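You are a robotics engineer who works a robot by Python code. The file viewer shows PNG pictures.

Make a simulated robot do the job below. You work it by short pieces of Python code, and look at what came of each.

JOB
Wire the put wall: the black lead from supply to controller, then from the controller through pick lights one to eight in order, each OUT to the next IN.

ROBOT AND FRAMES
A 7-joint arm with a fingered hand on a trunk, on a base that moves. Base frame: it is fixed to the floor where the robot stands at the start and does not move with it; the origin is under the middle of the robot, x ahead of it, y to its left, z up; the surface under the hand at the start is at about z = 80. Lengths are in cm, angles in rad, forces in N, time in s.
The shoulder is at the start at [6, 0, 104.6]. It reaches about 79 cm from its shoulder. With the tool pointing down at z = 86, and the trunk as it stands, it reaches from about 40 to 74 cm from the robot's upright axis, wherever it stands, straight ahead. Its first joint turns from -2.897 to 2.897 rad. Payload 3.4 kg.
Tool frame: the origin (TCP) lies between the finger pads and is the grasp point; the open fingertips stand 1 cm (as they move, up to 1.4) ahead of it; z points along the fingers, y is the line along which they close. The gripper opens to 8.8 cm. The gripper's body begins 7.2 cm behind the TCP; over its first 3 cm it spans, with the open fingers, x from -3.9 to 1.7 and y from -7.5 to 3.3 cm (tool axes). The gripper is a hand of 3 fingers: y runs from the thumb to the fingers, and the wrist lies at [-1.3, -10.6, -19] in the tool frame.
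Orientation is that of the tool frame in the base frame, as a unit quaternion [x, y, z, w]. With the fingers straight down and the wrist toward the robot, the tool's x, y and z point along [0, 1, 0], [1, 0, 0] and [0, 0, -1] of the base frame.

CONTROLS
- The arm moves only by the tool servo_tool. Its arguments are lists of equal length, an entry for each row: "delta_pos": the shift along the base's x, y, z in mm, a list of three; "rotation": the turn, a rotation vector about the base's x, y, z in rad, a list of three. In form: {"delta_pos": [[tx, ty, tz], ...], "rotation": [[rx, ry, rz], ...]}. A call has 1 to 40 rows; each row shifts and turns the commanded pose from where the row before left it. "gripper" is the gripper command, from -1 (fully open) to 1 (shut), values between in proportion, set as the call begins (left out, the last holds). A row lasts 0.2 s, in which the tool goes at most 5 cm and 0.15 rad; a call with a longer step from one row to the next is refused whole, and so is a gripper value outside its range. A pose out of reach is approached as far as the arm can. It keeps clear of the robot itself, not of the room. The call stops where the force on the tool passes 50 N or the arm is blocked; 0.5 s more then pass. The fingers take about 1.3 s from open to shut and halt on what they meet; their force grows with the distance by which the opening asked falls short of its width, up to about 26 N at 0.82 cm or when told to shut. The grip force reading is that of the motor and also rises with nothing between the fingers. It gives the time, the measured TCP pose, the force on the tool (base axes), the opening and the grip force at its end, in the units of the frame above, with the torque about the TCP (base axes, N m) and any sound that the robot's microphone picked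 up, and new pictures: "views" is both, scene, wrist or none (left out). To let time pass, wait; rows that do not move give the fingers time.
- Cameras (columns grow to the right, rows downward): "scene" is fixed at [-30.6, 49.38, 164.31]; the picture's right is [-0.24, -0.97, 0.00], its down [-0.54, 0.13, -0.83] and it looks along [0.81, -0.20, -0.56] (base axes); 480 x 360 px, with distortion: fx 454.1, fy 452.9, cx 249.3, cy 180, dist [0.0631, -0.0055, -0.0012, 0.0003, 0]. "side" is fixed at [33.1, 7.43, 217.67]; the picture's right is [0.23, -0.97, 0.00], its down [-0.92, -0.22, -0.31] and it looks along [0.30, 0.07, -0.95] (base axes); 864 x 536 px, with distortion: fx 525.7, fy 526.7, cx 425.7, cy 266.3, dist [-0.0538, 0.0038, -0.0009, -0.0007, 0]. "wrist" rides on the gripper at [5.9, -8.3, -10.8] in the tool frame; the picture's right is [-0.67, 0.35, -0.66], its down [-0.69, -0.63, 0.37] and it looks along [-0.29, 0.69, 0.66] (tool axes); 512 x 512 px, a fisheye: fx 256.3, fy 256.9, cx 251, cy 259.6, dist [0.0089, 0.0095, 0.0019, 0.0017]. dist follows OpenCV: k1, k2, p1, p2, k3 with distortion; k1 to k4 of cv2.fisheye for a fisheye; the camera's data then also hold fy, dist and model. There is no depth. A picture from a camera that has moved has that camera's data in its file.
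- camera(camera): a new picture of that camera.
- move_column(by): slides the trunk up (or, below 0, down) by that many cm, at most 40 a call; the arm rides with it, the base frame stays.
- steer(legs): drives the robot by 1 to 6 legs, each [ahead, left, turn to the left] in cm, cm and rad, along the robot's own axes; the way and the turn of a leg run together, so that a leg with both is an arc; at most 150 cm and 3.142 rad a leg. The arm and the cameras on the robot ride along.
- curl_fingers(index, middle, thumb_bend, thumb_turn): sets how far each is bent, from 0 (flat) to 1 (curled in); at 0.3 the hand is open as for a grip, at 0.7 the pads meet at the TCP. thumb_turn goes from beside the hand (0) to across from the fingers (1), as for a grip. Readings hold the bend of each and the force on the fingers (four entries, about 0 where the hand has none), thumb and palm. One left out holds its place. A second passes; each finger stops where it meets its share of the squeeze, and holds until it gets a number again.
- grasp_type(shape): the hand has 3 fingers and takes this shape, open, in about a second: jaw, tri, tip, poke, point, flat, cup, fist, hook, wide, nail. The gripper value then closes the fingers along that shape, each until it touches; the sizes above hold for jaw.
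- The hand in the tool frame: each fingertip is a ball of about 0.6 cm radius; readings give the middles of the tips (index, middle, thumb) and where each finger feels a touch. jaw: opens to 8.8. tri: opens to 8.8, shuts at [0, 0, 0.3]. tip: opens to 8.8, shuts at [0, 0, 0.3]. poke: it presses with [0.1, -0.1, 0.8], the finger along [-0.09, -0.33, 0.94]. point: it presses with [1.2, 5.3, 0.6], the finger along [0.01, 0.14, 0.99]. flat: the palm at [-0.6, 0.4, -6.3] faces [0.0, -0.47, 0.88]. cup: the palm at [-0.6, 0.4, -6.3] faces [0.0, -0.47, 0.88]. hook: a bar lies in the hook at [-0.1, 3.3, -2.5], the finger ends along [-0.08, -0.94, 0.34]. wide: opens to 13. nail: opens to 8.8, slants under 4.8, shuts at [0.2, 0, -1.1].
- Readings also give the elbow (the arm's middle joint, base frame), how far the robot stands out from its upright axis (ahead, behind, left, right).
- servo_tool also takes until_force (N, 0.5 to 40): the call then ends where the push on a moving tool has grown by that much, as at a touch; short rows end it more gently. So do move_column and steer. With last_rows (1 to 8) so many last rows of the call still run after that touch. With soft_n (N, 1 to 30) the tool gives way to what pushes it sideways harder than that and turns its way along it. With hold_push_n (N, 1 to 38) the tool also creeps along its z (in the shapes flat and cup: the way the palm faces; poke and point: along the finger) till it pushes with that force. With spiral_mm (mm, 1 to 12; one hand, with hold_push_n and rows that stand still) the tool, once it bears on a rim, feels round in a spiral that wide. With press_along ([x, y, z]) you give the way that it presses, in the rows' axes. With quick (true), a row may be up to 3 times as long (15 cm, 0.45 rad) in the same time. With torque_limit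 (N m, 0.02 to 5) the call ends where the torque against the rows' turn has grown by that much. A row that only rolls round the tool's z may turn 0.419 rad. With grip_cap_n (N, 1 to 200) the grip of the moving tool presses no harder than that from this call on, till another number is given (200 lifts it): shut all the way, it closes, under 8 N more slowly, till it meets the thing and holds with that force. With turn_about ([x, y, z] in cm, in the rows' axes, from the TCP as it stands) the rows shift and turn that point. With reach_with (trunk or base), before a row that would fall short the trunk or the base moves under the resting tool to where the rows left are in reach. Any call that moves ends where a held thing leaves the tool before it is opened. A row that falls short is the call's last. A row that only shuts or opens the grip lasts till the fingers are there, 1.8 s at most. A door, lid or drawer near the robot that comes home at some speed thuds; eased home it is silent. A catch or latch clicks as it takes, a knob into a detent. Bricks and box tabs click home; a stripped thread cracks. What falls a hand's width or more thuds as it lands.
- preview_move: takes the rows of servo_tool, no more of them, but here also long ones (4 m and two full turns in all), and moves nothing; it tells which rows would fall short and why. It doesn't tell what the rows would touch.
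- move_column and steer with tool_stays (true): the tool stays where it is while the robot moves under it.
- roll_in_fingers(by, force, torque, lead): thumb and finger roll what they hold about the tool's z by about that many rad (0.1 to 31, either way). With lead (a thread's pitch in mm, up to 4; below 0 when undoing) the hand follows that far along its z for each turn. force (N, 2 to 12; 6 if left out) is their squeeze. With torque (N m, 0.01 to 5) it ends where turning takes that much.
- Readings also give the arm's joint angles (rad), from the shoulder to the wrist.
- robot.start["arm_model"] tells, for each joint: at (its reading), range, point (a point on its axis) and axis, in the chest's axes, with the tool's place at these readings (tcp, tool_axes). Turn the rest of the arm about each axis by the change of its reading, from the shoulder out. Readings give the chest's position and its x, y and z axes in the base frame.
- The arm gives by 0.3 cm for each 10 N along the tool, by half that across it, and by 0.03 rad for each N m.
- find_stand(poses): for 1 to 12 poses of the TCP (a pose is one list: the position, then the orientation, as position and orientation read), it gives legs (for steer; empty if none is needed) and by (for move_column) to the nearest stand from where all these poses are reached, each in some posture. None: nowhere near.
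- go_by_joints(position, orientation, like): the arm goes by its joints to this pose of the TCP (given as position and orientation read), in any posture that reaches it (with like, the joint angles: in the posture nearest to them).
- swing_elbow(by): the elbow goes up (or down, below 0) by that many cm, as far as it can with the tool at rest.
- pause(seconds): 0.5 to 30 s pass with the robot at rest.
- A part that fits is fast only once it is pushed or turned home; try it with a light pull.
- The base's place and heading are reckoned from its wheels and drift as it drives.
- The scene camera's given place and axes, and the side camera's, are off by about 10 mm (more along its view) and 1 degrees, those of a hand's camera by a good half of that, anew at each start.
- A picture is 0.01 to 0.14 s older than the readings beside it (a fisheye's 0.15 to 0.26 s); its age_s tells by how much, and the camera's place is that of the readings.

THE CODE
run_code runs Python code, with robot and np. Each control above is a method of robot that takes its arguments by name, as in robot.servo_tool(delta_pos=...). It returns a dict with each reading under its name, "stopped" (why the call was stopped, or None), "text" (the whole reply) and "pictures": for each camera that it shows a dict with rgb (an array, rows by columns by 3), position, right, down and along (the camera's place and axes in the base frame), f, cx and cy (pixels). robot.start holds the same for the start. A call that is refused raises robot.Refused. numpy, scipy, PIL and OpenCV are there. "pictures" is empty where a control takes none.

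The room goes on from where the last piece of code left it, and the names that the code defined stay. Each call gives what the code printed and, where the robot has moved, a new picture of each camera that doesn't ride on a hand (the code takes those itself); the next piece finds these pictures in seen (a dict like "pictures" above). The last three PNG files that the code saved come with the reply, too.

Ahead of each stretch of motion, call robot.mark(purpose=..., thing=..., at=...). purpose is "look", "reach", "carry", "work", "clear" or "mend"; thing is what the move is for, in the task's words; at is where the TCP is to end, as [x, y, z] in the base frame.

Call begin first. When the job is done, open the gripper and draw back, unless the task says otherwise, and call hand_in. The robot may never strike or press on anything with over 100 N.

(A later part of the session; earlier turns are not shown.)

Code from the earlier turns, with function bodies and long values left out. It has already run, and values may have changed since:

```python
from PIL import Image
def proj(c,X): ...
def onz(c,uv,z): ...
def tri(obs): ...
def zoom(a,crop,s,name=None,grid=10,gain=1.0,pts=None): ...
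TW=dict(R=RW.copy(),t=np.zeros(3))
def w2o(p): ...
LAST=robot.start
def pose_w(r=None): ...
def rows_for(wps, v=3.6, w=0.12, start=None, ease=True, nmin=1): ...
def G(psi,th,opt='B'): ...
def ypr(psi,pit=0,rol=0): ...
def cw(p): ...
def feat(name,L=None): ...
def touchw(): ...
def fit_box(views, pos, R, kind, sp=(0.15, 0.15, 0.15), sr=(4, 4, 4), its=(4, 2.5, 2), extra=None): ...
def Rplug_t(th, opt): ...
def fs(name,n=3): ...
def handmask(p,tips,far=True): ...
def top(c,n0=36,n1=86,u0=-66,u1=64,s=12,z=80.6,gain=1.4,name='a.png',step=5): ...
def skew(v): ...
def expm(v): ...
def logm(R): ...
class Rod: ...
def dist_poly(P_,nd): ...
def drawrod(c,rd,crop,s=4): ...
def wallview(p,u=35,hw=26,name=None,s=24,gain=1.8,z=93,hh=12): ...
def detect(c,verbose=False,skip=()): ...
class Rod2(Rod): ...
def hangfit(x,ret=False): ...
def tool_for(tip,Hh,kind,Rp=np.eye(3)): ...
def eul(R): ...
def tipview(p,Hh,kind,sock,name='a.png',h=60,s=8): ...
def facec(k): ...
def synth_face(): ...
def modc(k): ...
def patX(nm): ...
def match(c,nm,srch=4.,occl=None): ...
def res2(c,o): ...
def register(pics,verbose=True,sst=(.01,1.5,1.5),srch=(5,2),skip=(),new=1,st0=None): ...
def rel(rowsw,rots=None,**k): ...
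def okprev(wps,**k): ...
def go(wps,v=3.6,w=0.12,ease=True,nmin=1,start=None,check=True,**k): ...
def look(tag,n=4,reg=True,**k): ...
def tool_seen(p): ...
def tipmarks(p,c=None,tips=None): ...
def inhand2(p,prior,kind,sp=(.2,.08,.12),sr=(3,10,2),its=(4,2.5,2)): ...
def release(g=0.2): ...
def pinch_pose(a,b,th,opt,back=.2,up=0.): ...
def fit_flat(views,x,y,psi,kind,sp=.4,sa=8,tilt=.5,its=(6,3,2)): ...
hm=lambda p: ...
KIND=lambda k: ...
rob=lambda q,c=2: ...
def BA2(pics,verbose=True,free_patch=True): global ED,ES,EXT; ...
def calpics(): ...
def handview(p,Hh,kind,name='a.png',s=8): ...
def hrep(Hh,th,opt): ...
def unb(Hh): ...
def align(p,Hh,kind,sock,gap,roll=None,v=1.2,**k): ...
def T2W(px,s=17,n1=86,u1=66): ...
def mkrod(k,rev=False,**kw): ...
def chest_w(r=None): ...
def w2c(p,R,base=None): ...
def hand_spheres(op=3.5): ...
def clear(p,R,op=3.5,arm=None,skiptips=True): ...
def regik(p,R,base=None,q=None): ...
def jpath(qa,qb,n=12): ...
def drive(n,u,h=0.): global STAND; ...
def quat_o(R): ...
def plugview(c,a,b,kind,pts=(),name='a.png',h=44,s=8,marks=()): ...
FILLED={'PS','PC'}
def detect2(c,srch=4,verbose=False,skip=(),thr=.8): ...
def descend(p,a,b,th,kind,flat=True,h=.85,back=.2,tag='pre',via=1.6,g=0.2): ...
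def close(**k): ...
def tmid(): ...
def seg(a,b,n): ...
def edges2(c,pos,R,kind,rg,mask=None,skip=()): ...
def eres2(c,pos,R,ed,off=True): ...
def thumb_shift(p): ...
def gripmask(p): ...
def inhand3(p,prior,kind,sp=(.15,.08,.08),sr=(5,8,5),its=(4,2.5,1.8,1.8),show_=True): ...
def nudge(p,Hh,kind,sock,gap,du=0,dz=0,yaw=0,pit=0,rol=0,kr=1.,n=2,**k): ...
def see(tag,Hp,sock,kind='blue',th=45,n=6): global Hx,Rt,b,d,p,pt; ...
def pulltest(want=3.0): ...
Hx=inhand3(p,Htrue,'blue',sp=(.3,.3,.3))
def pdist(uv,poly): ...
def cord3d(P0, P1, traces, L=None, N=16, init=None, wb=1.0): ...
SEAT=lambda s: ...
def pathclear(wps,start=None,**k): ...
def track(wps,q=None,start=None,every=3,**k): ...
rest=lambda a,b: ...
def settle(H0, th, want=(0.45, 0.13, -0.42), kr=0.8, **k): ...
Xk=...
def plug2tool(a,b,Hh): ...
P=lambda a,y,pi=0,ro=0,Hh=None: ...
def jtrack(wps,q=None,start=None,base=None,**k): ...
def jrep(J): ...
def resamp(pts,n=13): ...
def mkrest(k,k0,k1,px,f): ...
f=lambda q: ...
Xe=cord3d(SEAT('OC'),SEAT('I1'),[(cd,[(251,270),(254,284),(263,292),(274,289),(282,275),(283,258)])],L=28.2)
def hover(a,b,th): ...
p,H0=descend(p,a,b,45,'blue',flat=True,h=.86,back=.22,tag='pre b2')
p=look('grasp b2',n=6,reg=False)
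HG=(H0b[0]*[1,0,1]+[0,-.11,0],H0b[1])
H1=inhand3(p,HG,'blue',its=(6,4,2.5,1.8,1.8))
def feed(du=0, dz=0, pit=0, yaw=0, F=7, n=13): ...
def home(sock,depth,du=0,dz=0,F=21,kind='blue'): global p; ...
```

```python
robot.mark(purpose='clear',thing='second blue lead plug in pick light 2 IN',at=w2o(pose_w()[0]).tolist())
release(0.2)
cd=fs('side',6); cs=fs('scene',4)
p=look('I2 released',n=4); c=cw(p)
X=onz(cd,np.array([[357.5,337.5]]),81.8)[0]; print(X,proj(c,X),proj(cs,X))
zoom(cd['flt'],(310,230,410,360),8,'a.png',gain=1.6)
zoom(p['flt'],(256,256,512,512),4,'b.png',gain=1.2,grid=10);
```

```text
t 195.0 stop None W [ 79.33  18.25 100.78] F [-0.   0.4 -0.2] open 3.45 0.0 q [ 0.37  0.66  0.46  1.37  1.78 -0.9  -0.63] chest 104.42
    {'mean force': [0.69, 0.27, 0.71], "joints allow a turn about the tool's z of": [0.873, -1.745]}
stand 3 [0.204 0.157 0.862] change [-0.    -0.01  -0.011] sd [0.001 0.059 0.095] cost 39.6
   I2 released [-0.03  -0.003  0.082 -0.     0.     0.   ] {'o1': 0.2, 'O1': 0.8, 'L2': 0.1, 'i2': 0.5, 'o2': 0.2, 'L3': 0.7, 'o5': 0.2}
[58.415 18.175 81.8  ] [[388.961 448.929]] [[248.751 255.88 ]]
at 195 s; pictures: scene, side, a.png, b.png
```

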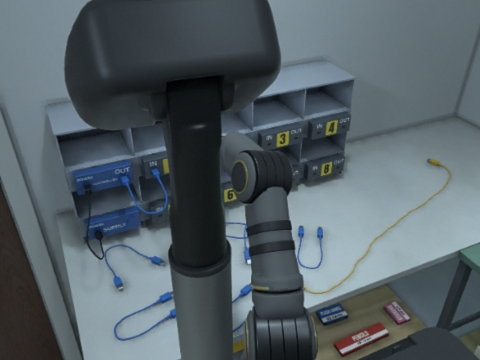

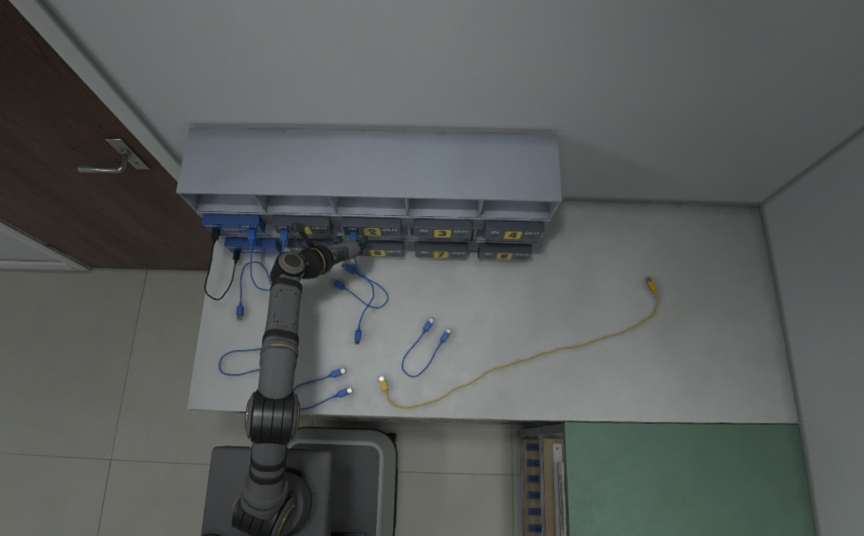

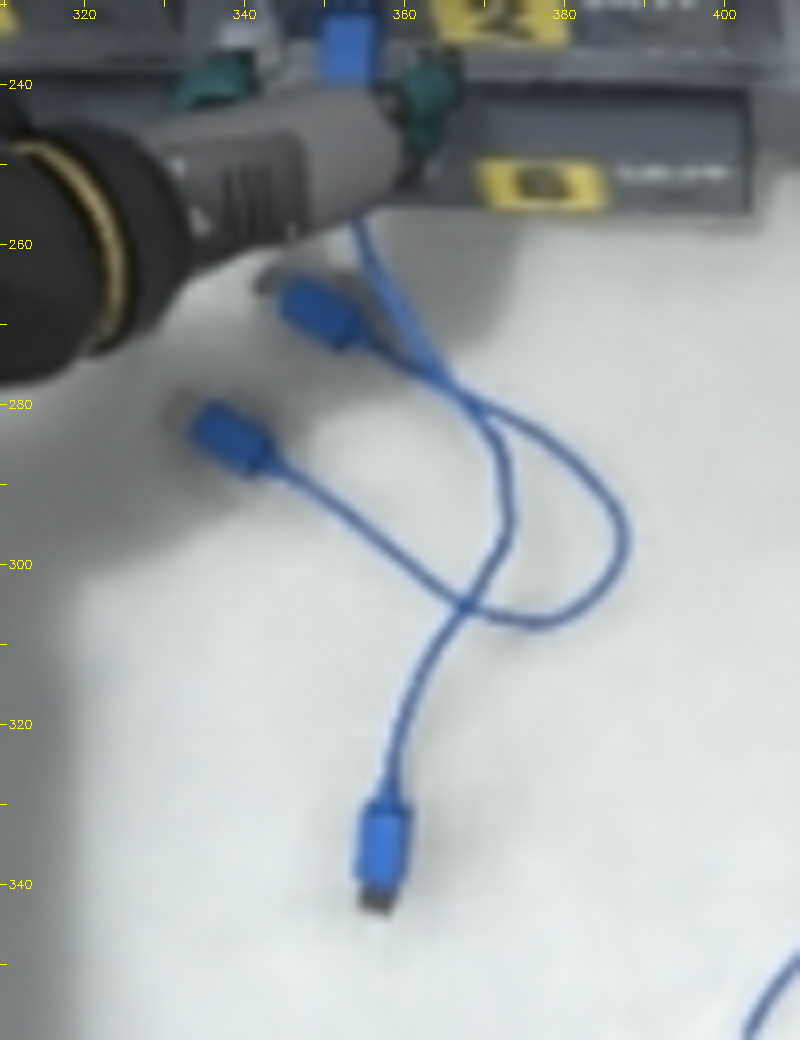

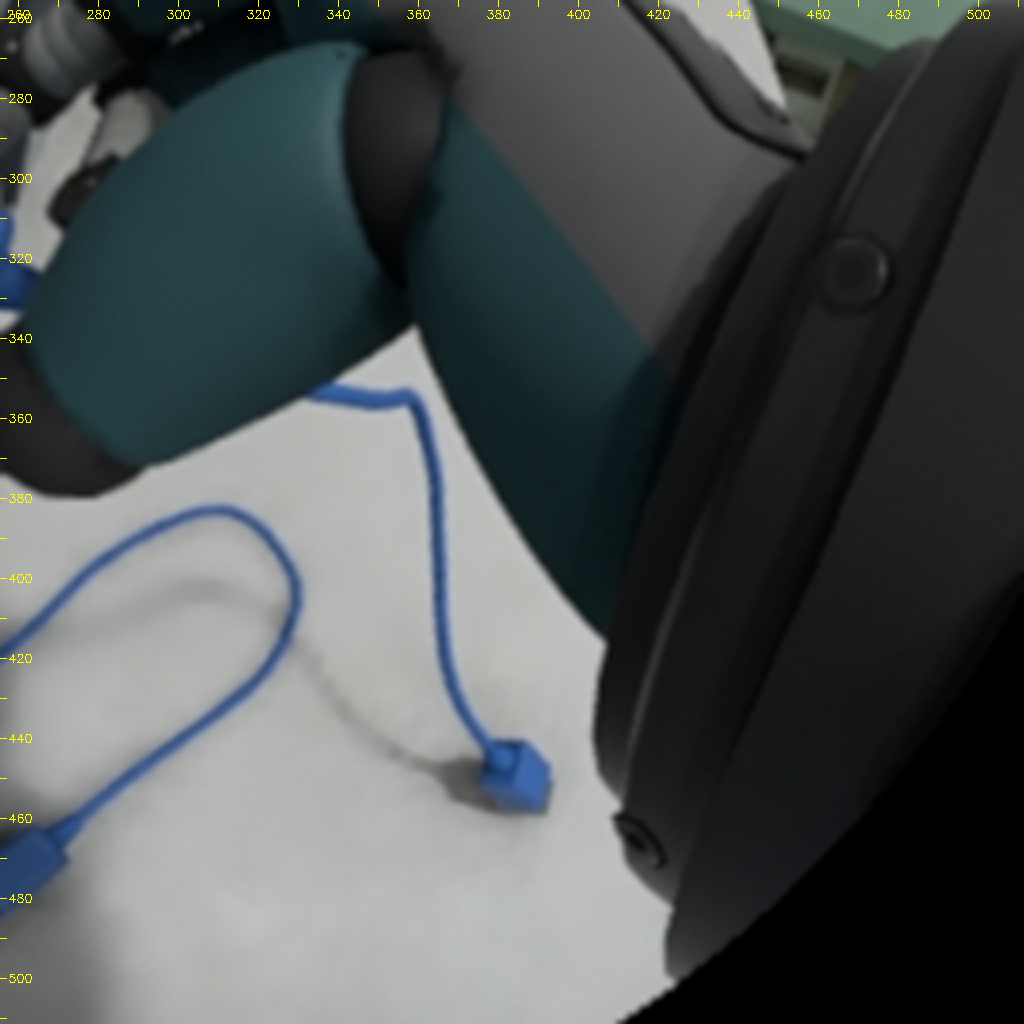

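```python
def fitfree(uvd,uvw,psi=170,pit=-37,rol=0,kind='blue'):
    X,e=tri([(cd,uvd),(c,uvw)]); print(X.round(2),np.round(e,2))
    a,b,eds,x,sd,rms=fit_box([(cd,None),(c,hm(p))],X,ypr(*np.radians([psi,pit,rol])),kind,sp=(.4,.4,.4),sr=(12,10,8),its=(3,2,2,1.5),extra=rest)
    print(a.round(2),eul(b).round(1),sd.round(2),round(rms,2),[len(e[0]) for e in eds],'tip',(a+b[:,0]*2.5).round(2))
    i1=plugview(cd,a,b,kind,eds[0][1],None,h=18,s=14); i2=plugview(c,a,b,kind,eds[1][1],None,h=18,s=14)
    Image.fromarray(np.vstack([i1,i2])).save('a.png'); return a,b
FB=fitfree((357.5,335),(384.5,449.5))
Xb=cord3d(SEAT('I2'),FB,[(cd,[(354,257),(360,270),(368,281),(372,287),(373,295),(368,305),(362,315),(359,325)]),(c,[(335,353),(350,355),(358,355),(364,380),(365,400),(367,422),(373,436)])],L=28.1)
SOFT={'k':Xk,'e':Xe,'b':Xb}
def pinch_pose(a,b,th,opt='B',back=.2,up=0.):
    R=b@G(0,th,opt); return a-back*b[:,0]+up*b[:,2]-R@np.array([0,-.1,.3]),R
gp,gR,hov=hover(*FB,45); p0,R0=pose_w(); print(clear(gp,gR))
Hn=(Rplug_t(45,'B')@np.array([.45,.1,-.4]),Rplug_t(45,'B'))
u0=18.3
cands=[[(p0+[-2.5,0.3,2.6],None),([70,u0+du1,z1],G(y1,48)),([62.5,u0+du2,z2],G(y2,t2)),(hov,gR)] for du1,z1,y1,du2,z2,y2,t2 in
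   [(3.7,101.5,20,3.7,93,80,62),(3.7,102,30,3.7,96,90,62),(3.7,101.5,10,3.7,91,60,55),(3,103,40,2,99,100,70),(4,101.5,30,4,93,100,75),(4,101.5,5,4,90,40,50)]]
for w in cands:
    J=jtrack(w); jrep(J); pathclear(w)
```

```text
[59.06 18.28 81.75] [0.24 0.46]
[58.87 18.31 81.59] [166.6 -32.3  -2.5] [0.06 0.02 0.03 2.69 1.79 1.27] 0.76 [44, 44] tip [56.81 18.8  80.25]
cord fit [np.float64(0.7), np.float64(0.3)]
{'hard': (1.8, 11, 't'), 'b': (0.8, 6)}
n 30 len 8.27 vmax 0.72 lim 0.2 err 0.0 q [ 1.23  1.68  1.75  1.19 -1.02  1.74 -1.24] elbow z min -7.0
30 rows, worst {'hard': ((3.1, 0, '2'), 2)}
n 30 len 6.6 vmax 0.62 lim 0.42 err 0.01 q [ 1.23  1.42  1.41  1.19 -0.67  1.58 -1.38] elbow z min 3.0
30 rows, worst {'hard': ((3.1, 0, '2'), 2)}
n 29 len 7.31 vmax 0.6 lim 0.03 err 0.01 q [ 0.79  0.93  0.34  1.19 -2.83 -1.48  1.23] elbow z min 13.0
29 rows, worst {'hard': ((3.2, 0, '2'), 2)}
n 31 len 4.79 vmax 0.18 lim 0.37 err 0.03 q [ 0.77  0.92  0.3   1.19  0.34  1.49 -1.93] elbow z min 12.0
31 rows, worst {'hard': ((3.1, 0, '2'), 2)}
n 32 len 7.14 vmax 0.65 lim 0.38 err 0.01 q [ 1.24  1.5   1.51  1.19 -0.77  1.62 -1.34] elbow z min -3.0
32 rows, worst {'hard': ((3.1, 0, '2'), 2)}
n 30 len 6.82 vmax 0.52 lim 0.03 err 0.01 q [ 0.79  0.93  0.34  1.19 -2.84 -1.48  1.23] elbow z min 13.0
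30 rows, worst {'hard': ((3.1, 0, '2'), 2)}
at 195 s; pictures: a.png
```

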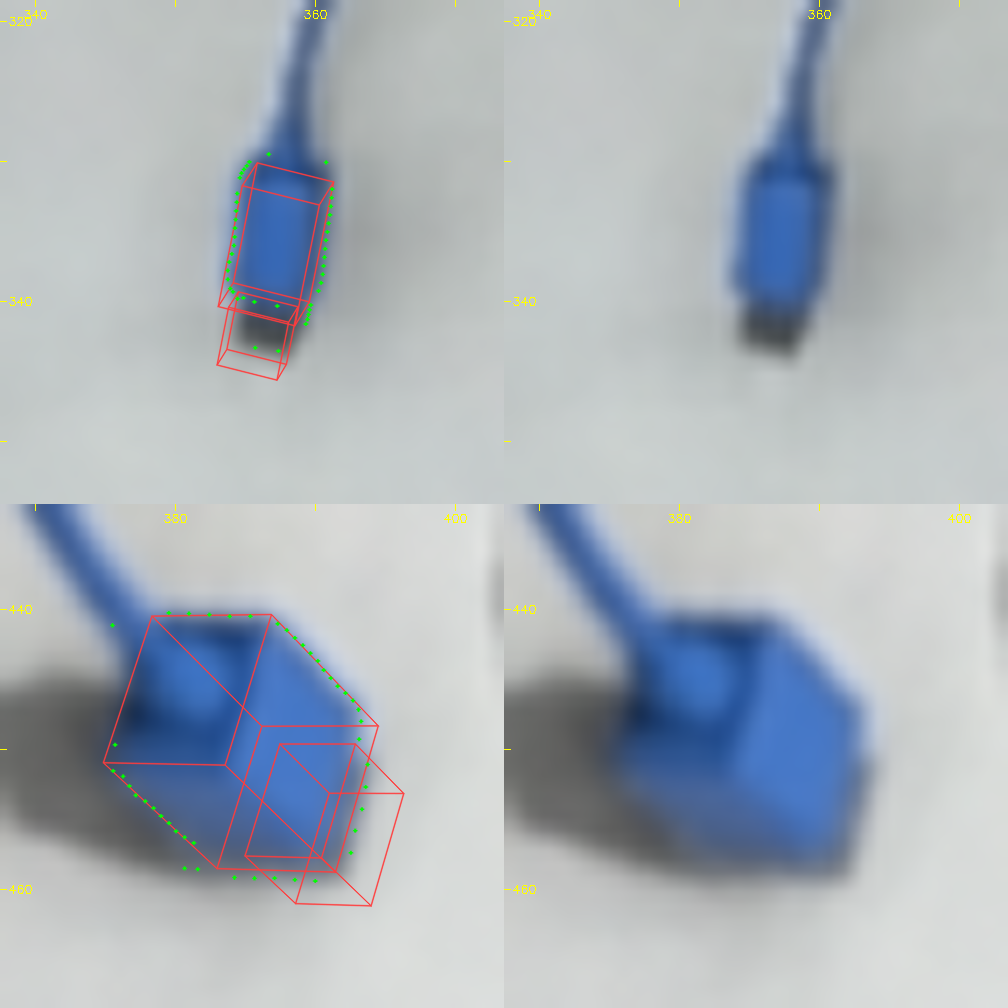

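```python
FB=(np.array([59.1,18.28,81.8]),ypr(*np.radians([169,-40,0])))
gp,gR,hov=hover(*FB,45)
w=[(p0+[-2.5,0.3,2.6],None),([70,u0+3,103],G(40,48)),([62.5,u0+2,99],G(100,70)),(hov,gR)]
jrep(jtrack(w)); pathclear(w)
robot.mark(purpose='reach',thing='free plug of the blue lead from pick light 2 IN',at=w2o(gp).tolist())
go(w,gripper=0.1)
def hoverfit(tag,F,flat=False,kind='blue',reg=True):
    global p,c
    p=look(tag,reg=reg); c=cw(p)
    if flat: a,b,eds,x,sd,rms=fit_flat([(c,hm(p))],F[0][0],F[0][1],eul(F[1])[0],kind,its=(7,4,2,1.5))
    else: a,b,eds,x,sd,rms=fit_box([(c,hm(p))],*F,kind,sp=(.25,.25,.25),sr=(5,5,5),its=(6,3,2,1.5),extra=rest)
    print(a.round(2),eul(b).round(1),x.round(2),sd.round(2),round(rms,2),len(eds[0][0]))
    plugview(c,a,b,kind,eds[0][1],'a.png'); return a,b
a,b=hoverfit('hover b1',FB)
```

```text
n 32 len 4.87 vmax 0.18 lim 0.43 err 0.02 q [ 0.82  0.79  0.32  1.39  0.35  1.33 -2.04] elbow z min 14.0
32 rows, worst {'hard': ((3.1, 0, '2'), 2)}
t 201.9 stop None W [58.01 15.74 87.85] F [ 0.5  0.1 -0.4] open 3.82 0.1 q [ 0.82  0.79  0.34  1.38  0.34  1.32 -2.04] chest 104.47
    {"joints allow a turn about the tool's z of": [1.571, -1.571]}
   err [ 0.03 -0.   -0.06] [-0.07  0.06 -0.01]
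stand 3 [0.205 0.22  0.77 ] change [ 0.001  0.063 -0.092] sd [0.001 0.061 0.095] cost 54.3
   hover b1 [-0.056  0.043 -0.068  0.014  0.007 -0.003] {'L1': 0.1, 'i1': 0.2, 'o6': 0.1, 'O6': 0.4, 'pC': 0.1, 'oC': 0.3, 'pS': 0.4}
[59.19 18.23 81.74] [172.2 -38.2  -0. ] [-0.03  0.04 -0.11 -2.01 -1.84  2.48] [0.04 0.06 0.09 2.71 2.2  1.49] 0.35 43
at 202 s; pictures: scene, side, a.png
```

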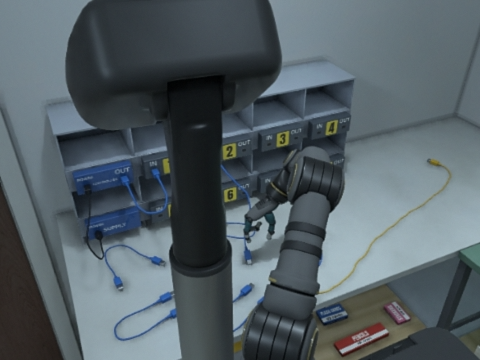

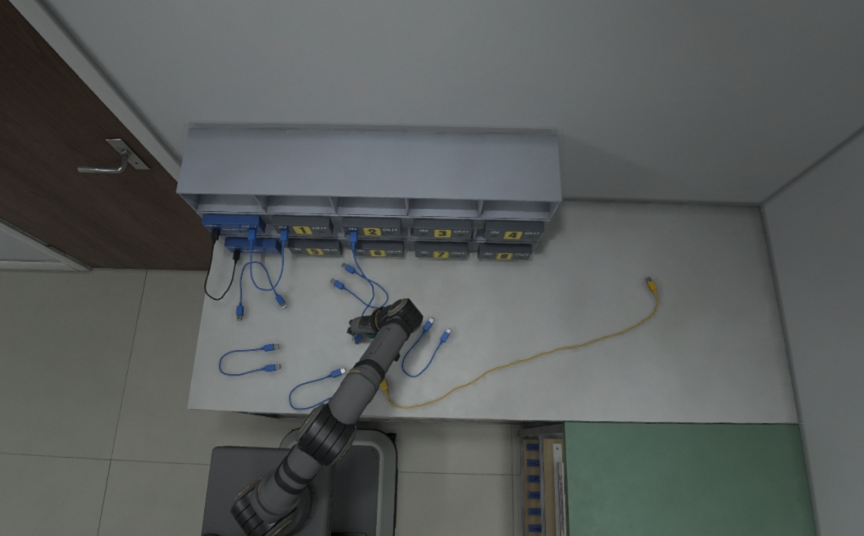

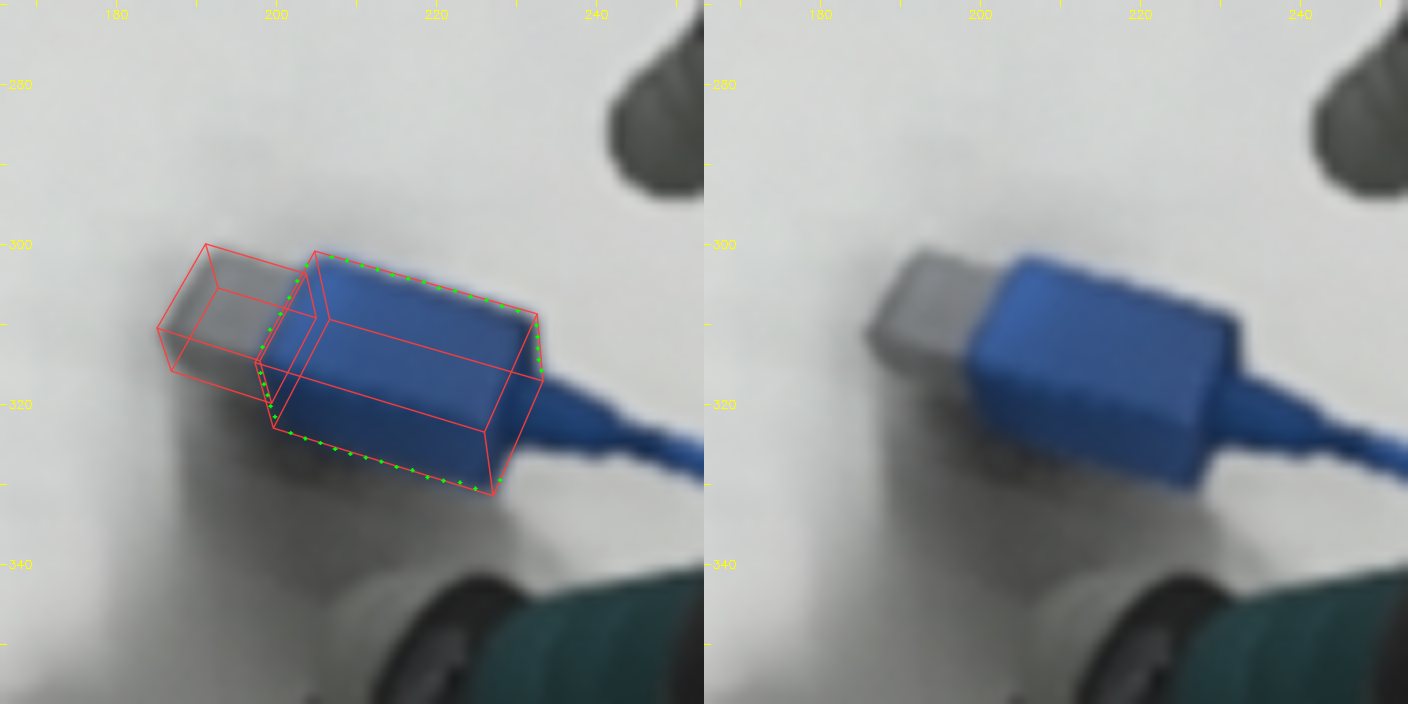

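```python
def descend2(a,b,th,kind='blue',want=(.45,.1,-.42),tag='pre',via=1.6,g=.3,reg=True):
    global p,H0
    Rn=Rplug_t(th,'B'); gR=b@Rn.T; gp=a-b@np.array(want); st=tool_seen(p); print('clear',clear(gp,gR))
    go([(gp-via*gR[:,2]*.7+b[:,2]*via*.5,gR),(gp,None)],v=1.8,start=st,gripper=g)
    p=look(tag,n=6,reg=reg); pt,Rt=tool_seen(p)
    H0=inhand3(p,(Rt.T@(a-pt),Rt.T@b),kind,sp=(.15,.15,.15),its=(6,4,2.5,1.8,1.8)); hrep(H0,th,'B'); handview(p,H0,kind,'a.png'); print(LAST['fingertips'],LAST['finger forces'])
def grab_(th,kind='blue',tag='grasp',cap=7):
    global p,HG,H1
    close(grip_cap_n=cap); p=look(tag,n=6,reg=False)
    HG=(H0[0]*[1,0,1]+[0,-.11,0],H0[1]); H1=inhand3(p,HG,kind,its=(6,4,2.5,1.8,1.8)); hrep(H1,th,'B'); handview(p,H1,kind,'b.png')
descend2(a,b,45,tag='pre b1',reg=False)
```

```text
clear {'hard': (2.3, 11, 't'), 'b': (1.3, 6)}
t 203.6 stop None W [59.32 18.34 82.45] F [-0.3  0.4  0.1] open 3.21 0.0 q [ 0.74  0.94  0.33  1.33  0.3   1.25 -2.04] chest 104.47
    {"joints allow a turn about the tool's z of": [4.887, -1.571]}
   err [0.03 0.03 0.1 ] [-0.51 -0.34  0.08]
in hand: change [-0.13  0.09 -0.07] [ 1.3  1.  -0.9] sd [0.02 0.04 0.05] [0.9 0.8 0.7] {'ft': 9, 'nt': 8, 'nb': 2, 'Ft': 9, 'Fn': 3, 'Rf': 4, 'Rt': 6, 'Nf': 6, 'Nn': 3, 'NF': 6} rms 0.27 thumb (array([-4.75, 10.  ]), 0.9023696184158325)
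  plug in hand: centre [ 0.41  0.08 -0.49] ypr [-1.2 -0.6  1. ]
[[-0.04, 2.11, 0.28], [-0.69, -0.26, -4.01], [0.04, -2.26, 0.25]] [0.0, 0.0, 0.0, 0.0, 0.1, 0.0]
at 204 s; pictures: scene, side, a.png
```

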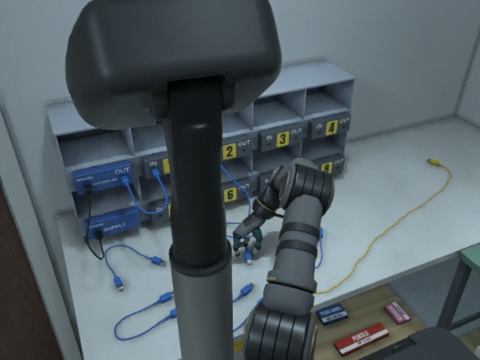

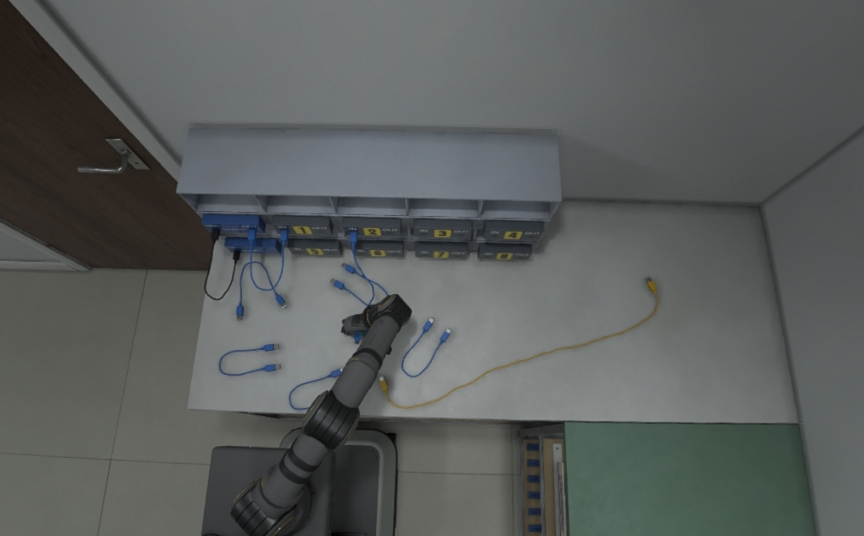

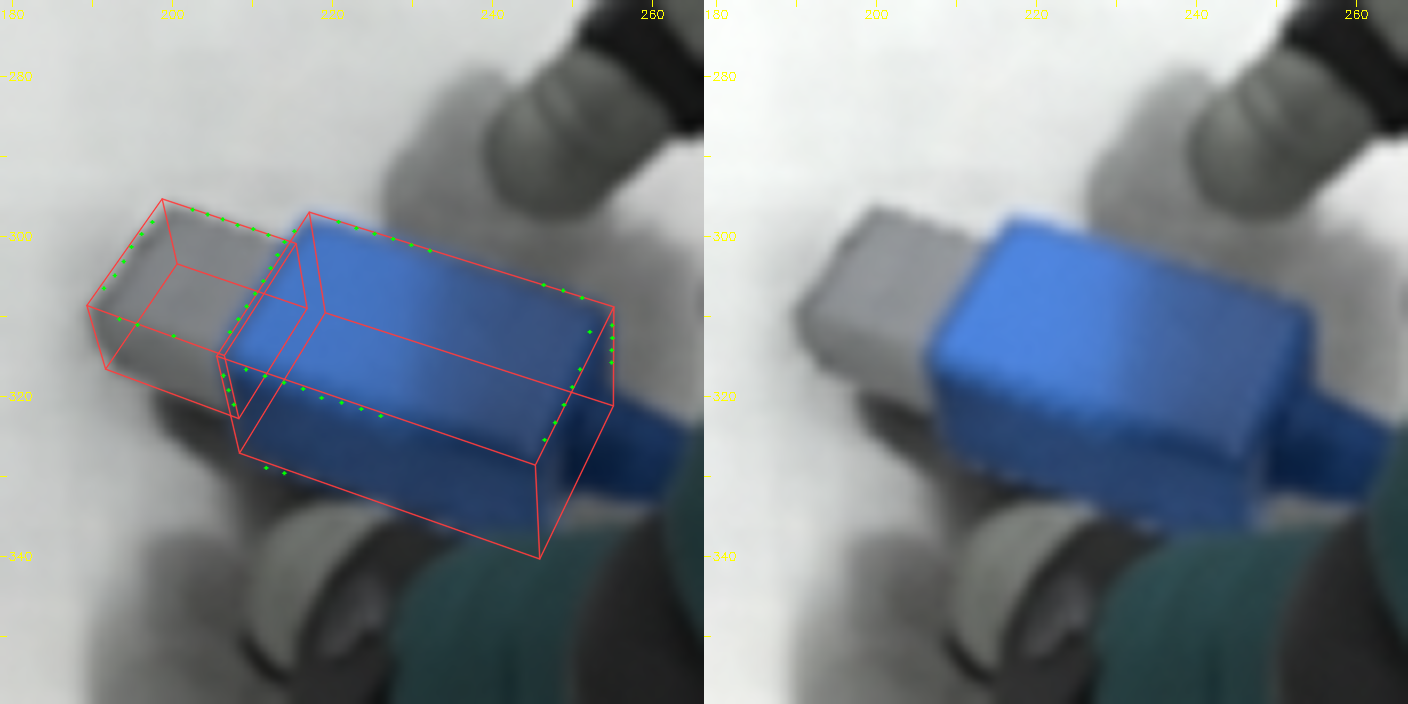

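```python
grab_(45,tag='grasp b1',cap=6)
SOFT={'k':Xk,'e':Xe}
def minclear(wps,start=None,step=2):
    dp,dr,PP,RR=rows_for(wps,start=start); m={}
    for q,R in list(zip(PP,RR.as_matrix()))[2::step]:
        for kk,vv in clear(q,R).items(): m[kk]=min(m.get(kk,9),vv[0])
    return m
def jcost(J): return J['len']+6*max(0,J['vmax']-.2)+8*max(0,.3-J['lim'])+5*J['err']+.2*max(0,2-J['elb'][:,2].min())+1.5*max(0,abs(J['q'][2])-.9)
def search(gen,n=60,seed=0,top_=3):
    rs=np.random.RandomState(seed); out=[]
    for i in range(n):
        w,par=gen(rs); J=jtrack(w); out.append((jcost(J),w,par,J))
    out.sort(key=lambda t:t[0])
    for cst,w,par,J in out[:top_]: print(round(cst,2),np.round(par,0)); jrep(J); print('   ',minclear(w))
    return out
def gen_out(sock,a0,psi0,kind='blue'):
    S=feat(sock)
    def gen(rs):
        par=[rs.uniform(62,67),rs.uniform(-5,1),rs.uniform(87,99),rs.uniform(75,100),rs.uniform(-28,-3),rs.uniform(67,70.5),rs.uniform(-2.5,.5),rs.uniform(93,103),rs.uniform(15,45),rs.uniform(-10,3)]
        w=[P(a0+[1.2,1.5,3.5],psi0-15,-33),P([par[0],S[1]+par[1],par[2]],par[3],par[4]),P([par[5],S[1]+par[6],par[7]],par[8],par[9]),P([74,S[1],100.3+.15*(par[7]-100.3)],0),tool_for(S-[1.2,0,0],H1,kind)]
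        return w,par
    return gen
out=search(gen_out('O1',a,eul(b)[0]))
```

```text
t 205.6 stop None W [59.32 18.33 82.46] F [-0.5  0.8 -0.8] open 1.44 5.8 q [ 0.74  0.94  0.33  1.33  0.3   1.25 -2.04] chest 104.47
    {'mean force': [0.15, -0.05, 0.01], 'touch': [[0.14, 0.74, 0.32], None, [0.05, -1.12, 0.22]], "joints allow a turn about the tool's z of": [4.887, -1.571]}
tips [[0.05, 1.06, 0.29], [-0.71, -0.34, -4.73], [-0.06, -1.4, 0.23]] forces [4.7, 0.0, 0.0, 0.0, 4.7, 0.0]
in hand: change [-0.08 -0.04  0.08] [0.6 0.1 0.4] sd [0.02 0.03 0.05] [1.2 0.8 0.7] {'ft': 8, 'nt': 3, 'nb': 0, 'Ft': 9, 'Fn': 4, 'Rf': 4, 'Rt': 5, 'Nf': 6, 'Nn': 5, 'NF': 6} rms 0.23 thumb (array([-1.75,  2.25]), 0.9507951140403748)
  plug in hand: centre [ 0.33  0.07 -0.41] ypr [-0.7 -0.7  1.6]
4.52 [ 62.  -1.  94.  90.  -4.  67.  -0. 101.  30.  -6.]
n 29 len 4.47 vmax 0.18 lim 0.35 err 0.01 q [ 0.38  0.58  0.65  1.63  1.58 -1.   -0.28] elbow z min 13.0
    {'hard': 4.1}
4.58 [ 62.  -3.  89.  85. -25.  69.  -1. 102.  44.  -3.]
n 29 len 4.49 vmax 0.21 lim 0.47 err 0.01 q [ 0.36  0.57  0.62  1.63  1.59 -0.99 -0.29] elbow z min 13.0
    {'hard': 4.3}
7.4 [ 65.  -3.  96.  91. -22.  68.  -0. 103.  29.  -2.]
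n 29 len 5.06 vmax 0.55 lim 0.4 err 0.05 q [ 0.27  0.54  0.5   1.63  1.65 -0.95 -0.29] elbow z min 13.0
    {'hard': 4.1}
at 206 s; pictures: scene, side, b.png
```

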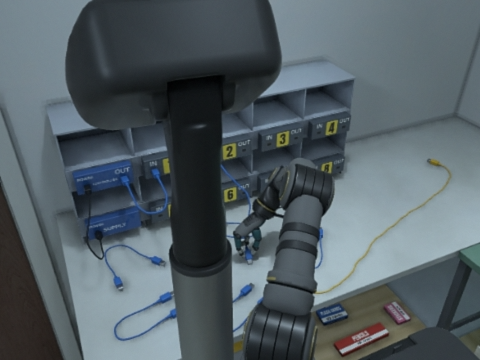

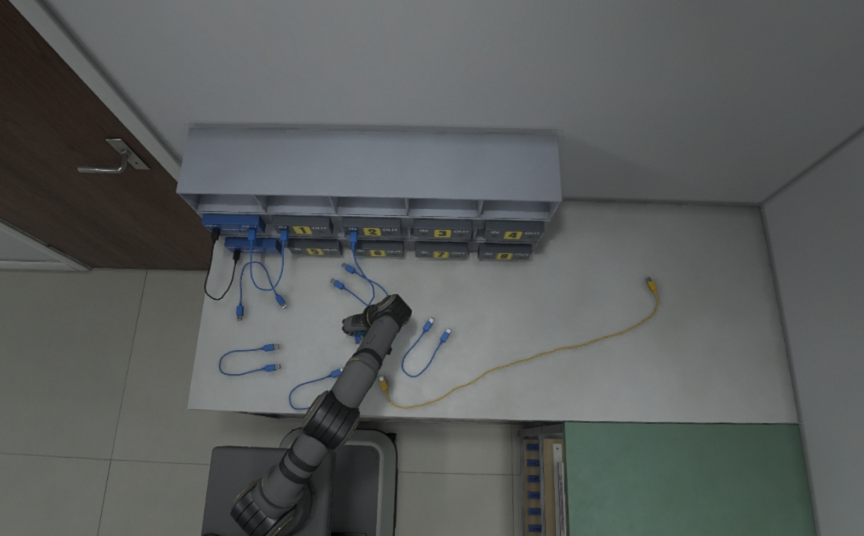

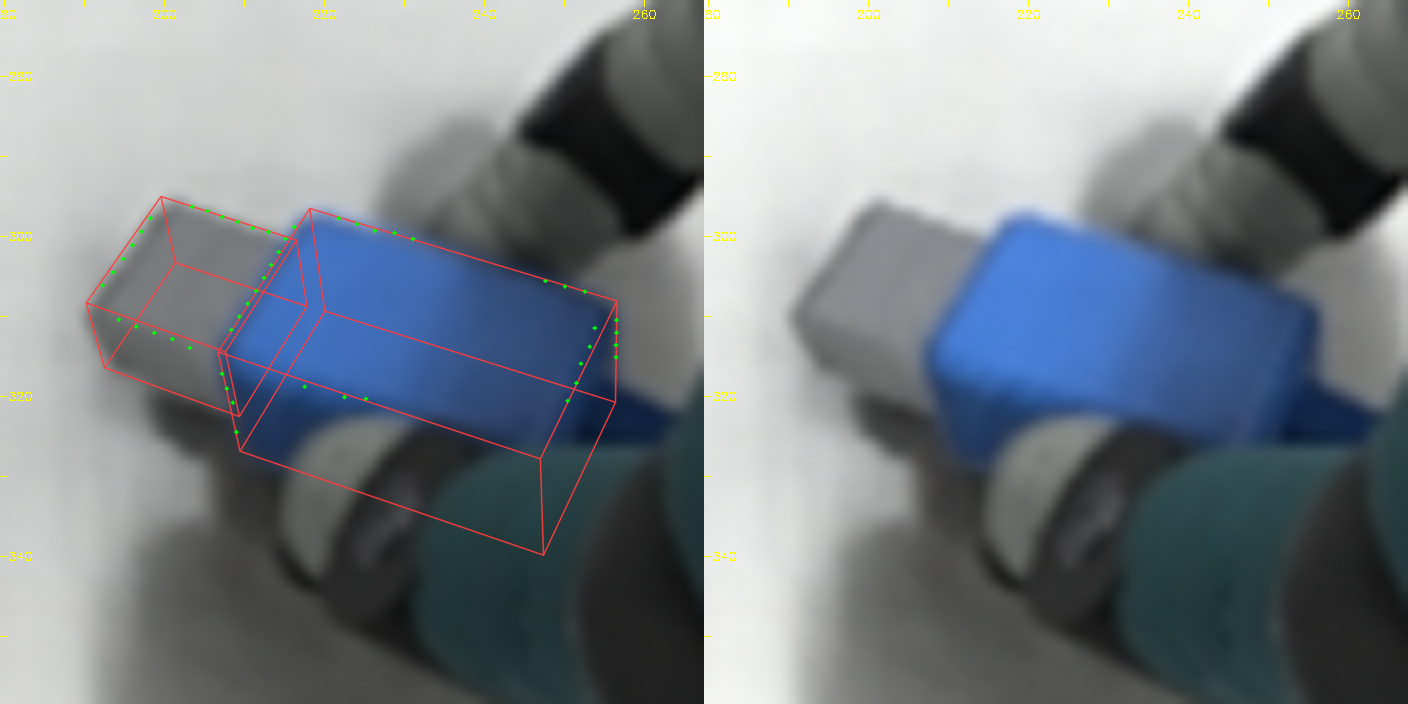

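```python
wps=out[0][1]
robot.mark(purpose='carry',thing='second blue lead plug to pick light 1 OUT',at=w2o(wps[-1][0]).tolist())
go(wps,grip_cap_n=12.5)
see('pre O1',H1,'O1')
_=handview(p,Hx,'blue','b.png')
```

```text
t 211.9 stop None W [ 76.77  26.24 100.6 ] F [ 0.9  0.2 -0.3] open 1.05 12.6 q [ 0.38  0.58  0.65  1.62  1.58 -1.   -0.3 ] chest 104.49
    {'touch': [[-0.02, 0.68, 0.26], None, [-0.03, -0.91, 0.17]], "joints allow a turn about the tool's z of": [4.538, -6.283]}
   err [ 0.07 -0.02 -0.08] [-0.07  0.25  0.21]
stand 3 [0.205 0.258 0.805] change [-0.001  0.038  0.036] sd [0.001 0.062 0.094] cost 57.2
   pre O1 [-0.259  0.105 -0.023  0.001  0.003  0.001] {'L1': 0.3, 'i1': 0.3, 'o1': 0.3, 'O1': 0.5, 'i2': 0.4, 'o2': 0.3, 'O2': 0.2, 'L3': 0.0, 'i3': 0.5, 'I3': 0.2, 'L5': 0.1, 'i5': 0.3, 'o5': 0.1}
in hand: change [-0.07 -0.08  0.06] [-2. -0.  2.] sd [0.02 0.04 0.05] [1.3 0.9 0.8] {'ft': 8, 'nt': 6, 'nb': 0, 'Ft': 9, 'Fn': 2, 'Rf': 4, 'Rt': 3, 'Nf': 0, 'Nn': 6, 'NF': 6} rms 0.3 thumb (array([-1.  ,  0.75]), 0.9810222387313843)
  plug in hand: centre [ 0.34  0.03 -0.43] ypr [ 1.3 -0.6 -0.3]
tip - socket [-1.6   0.16 -0.07] plug ypr [ 2.4 -0.3 -2.1] | tool seen - read [-0.42  0.09  0.04]
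[[0.05, 1.06, 0.29], [-0.64, -0.28, -4.91], [-0.04, -1.31, 0.18]] [10.9, 0.0, 0.0, 0.1, 10.9, 0.0]
at 212 s; pictures: scene, side, a.png, b.png
```

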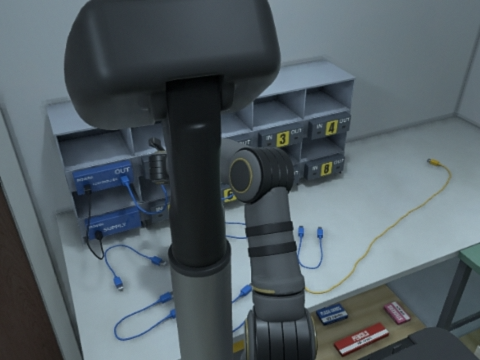

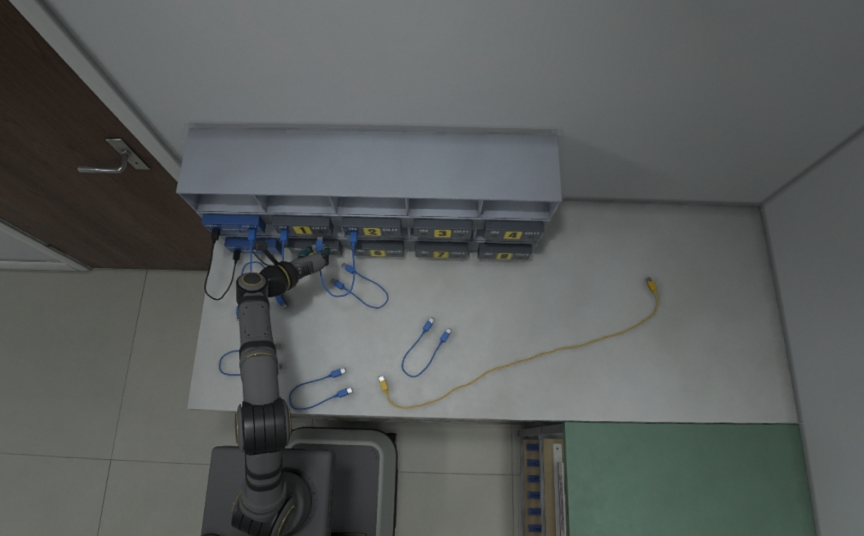

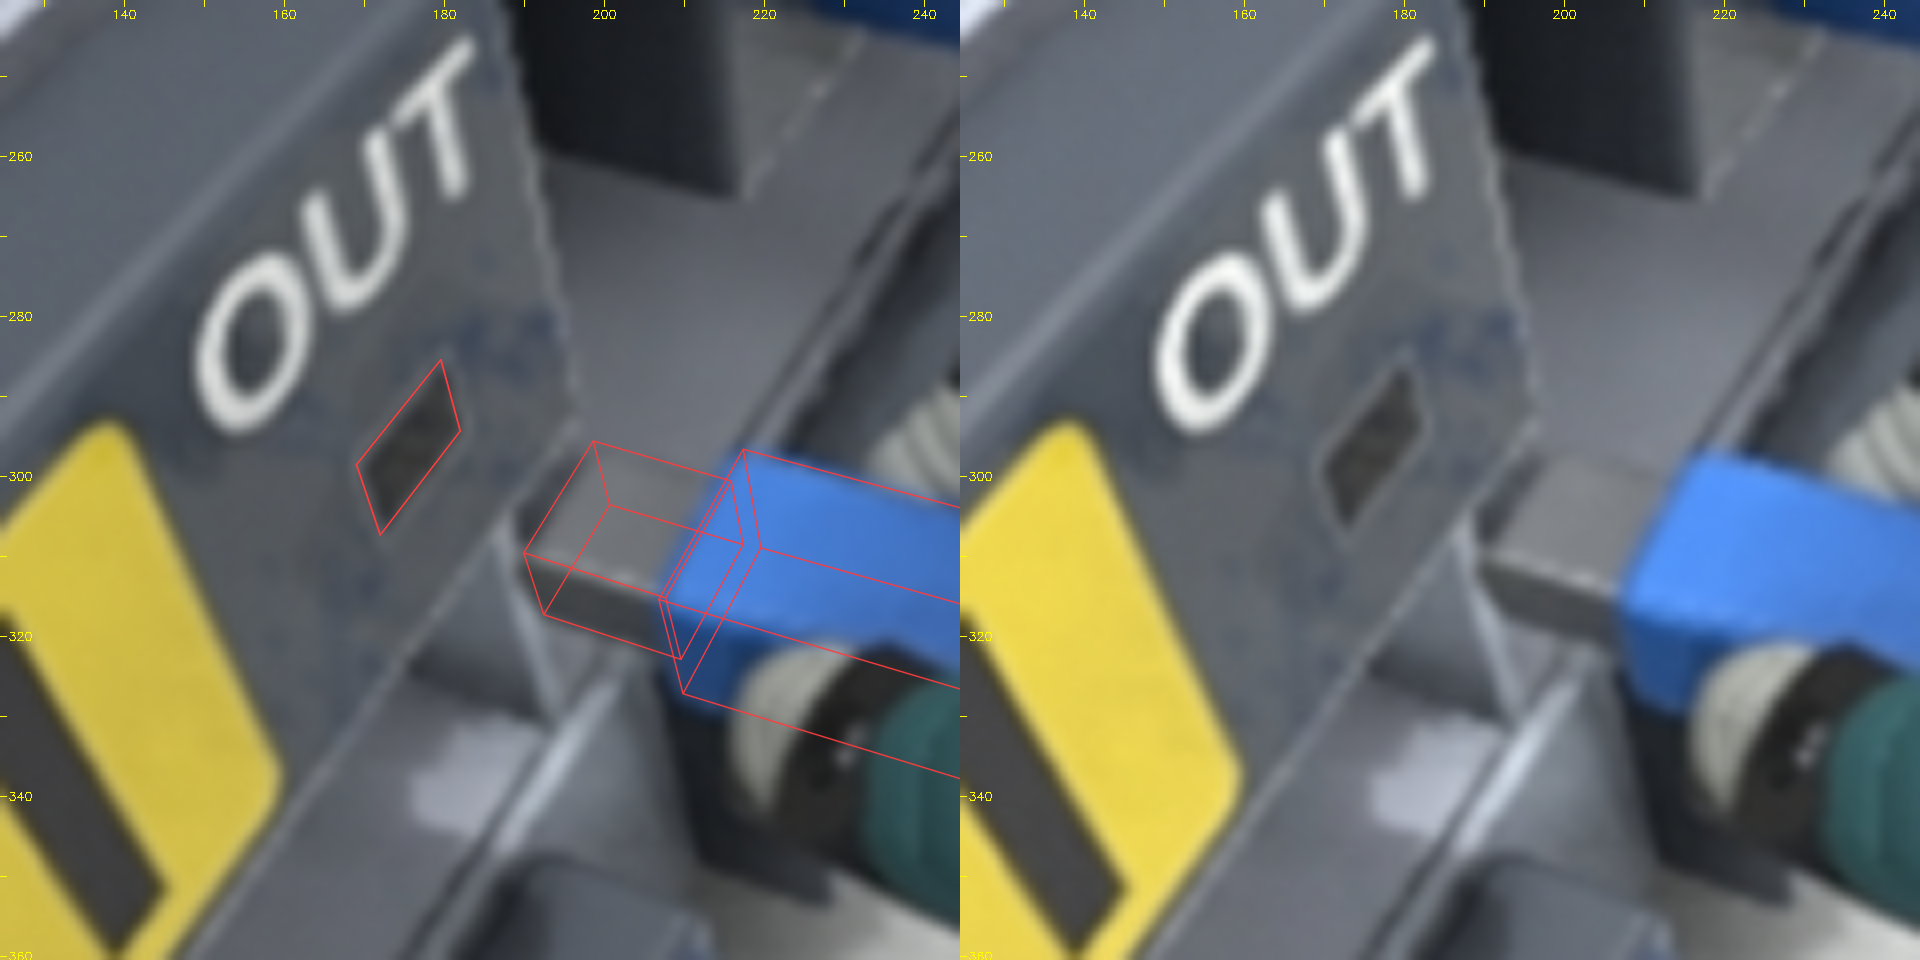

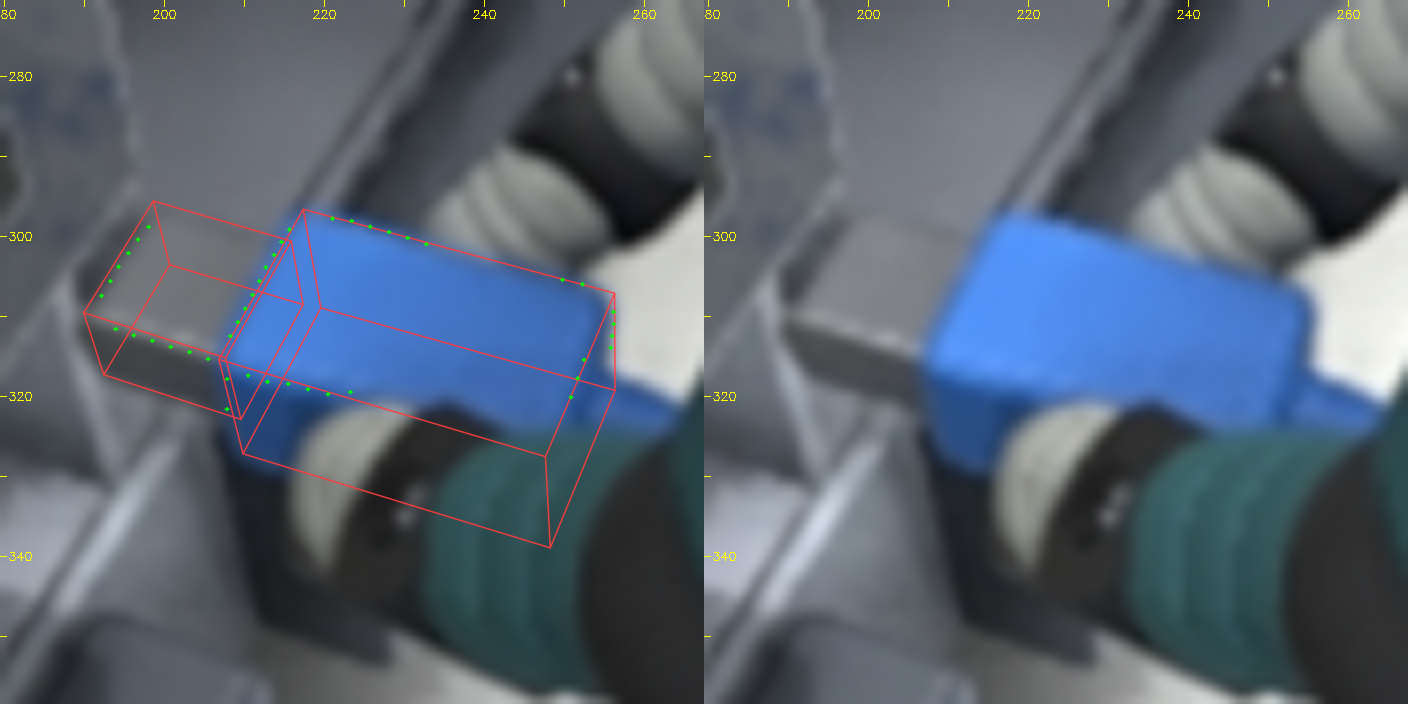

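```python
robot.mark(purpose='work',thing='second blue lead plug into pick light 1 OUT',at=w2o(tool_for(feat('O1')+[1.2,0,0],Hx,'blue')[0]).tolist())
nudge(p,Hx,'blue','O1',.3,du=-.07,dz=-.07,yaw=-1,n=3)
see('O1 gap',Hx,'O1')
```

```text
nudge [ 1.3  -0.08 -0.01] [ 2.2 -0.2 -3.4]
t 213.0 stop None W [ 77.91  26.11 100.74] F [ 1.4  0.6 -1.3] open 1.05 12.9 q [ 0.35  0.64  0.65  1.52  1.62 -1.05 -0.31] chest 104.46
    {'touch': [[0.02, 0.6, 0.23], None, [0.0, -0.94, 0.23]], "joints allow a turn about the tool's z of": [4.363, -6.283]}
stand 3 [0.203 0.253 0.911] change [-0.001 -0.005  0.106] sd [0.001 0.063 0.093] cost 63.3
   O1 gap [-0.187 -0.043 -0.111 -0.005  0.001  0.005] {'L1': 0.3, 'i1': 0.3, 'o1': 0.3, 'O1': 0.7, 'i2': 0.4, 'o2': 0.4, 'O2': 0.4, 'L3': 0.4, 'L5': 0.1, 'o5': 0.2}
in hand: change [-0.08 -0.05  0.08] [ 0.1 -1.4  0.7] sd [0.02 0.03 0.04] [1.1 1.  0.8] {'ft': 8, 'nt': 5, 'nb': 1, 'Ft': 9, 'Fn': 4, 'Rf': 4, 'Rt': 4, 'Nf': 2, 'Nn': 6, 'NF': 3} rms 0.3 thumb (array([-1.  ,  0.75]), 0.9776149988174438)
  plug in hand: centre [ 0.34  0.06 -0.41] ypr [ 2.   0.8 -0.2]
tip - socket [-0.26 -0.06 -0.08] plug ypr [ 0.1  1.5 -0.2] | tool seen - read [-0.23  0.1  -0.21]
[[0.05, 1.06, 0.29], [-0.64, -0.28, -4.91], [-0.04, -1.31, 0.18]] [10.9, 0.0, 0.0, 0.1, 10.8, 0.0]
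at 213 s; pictures: scene, side, a.png
```

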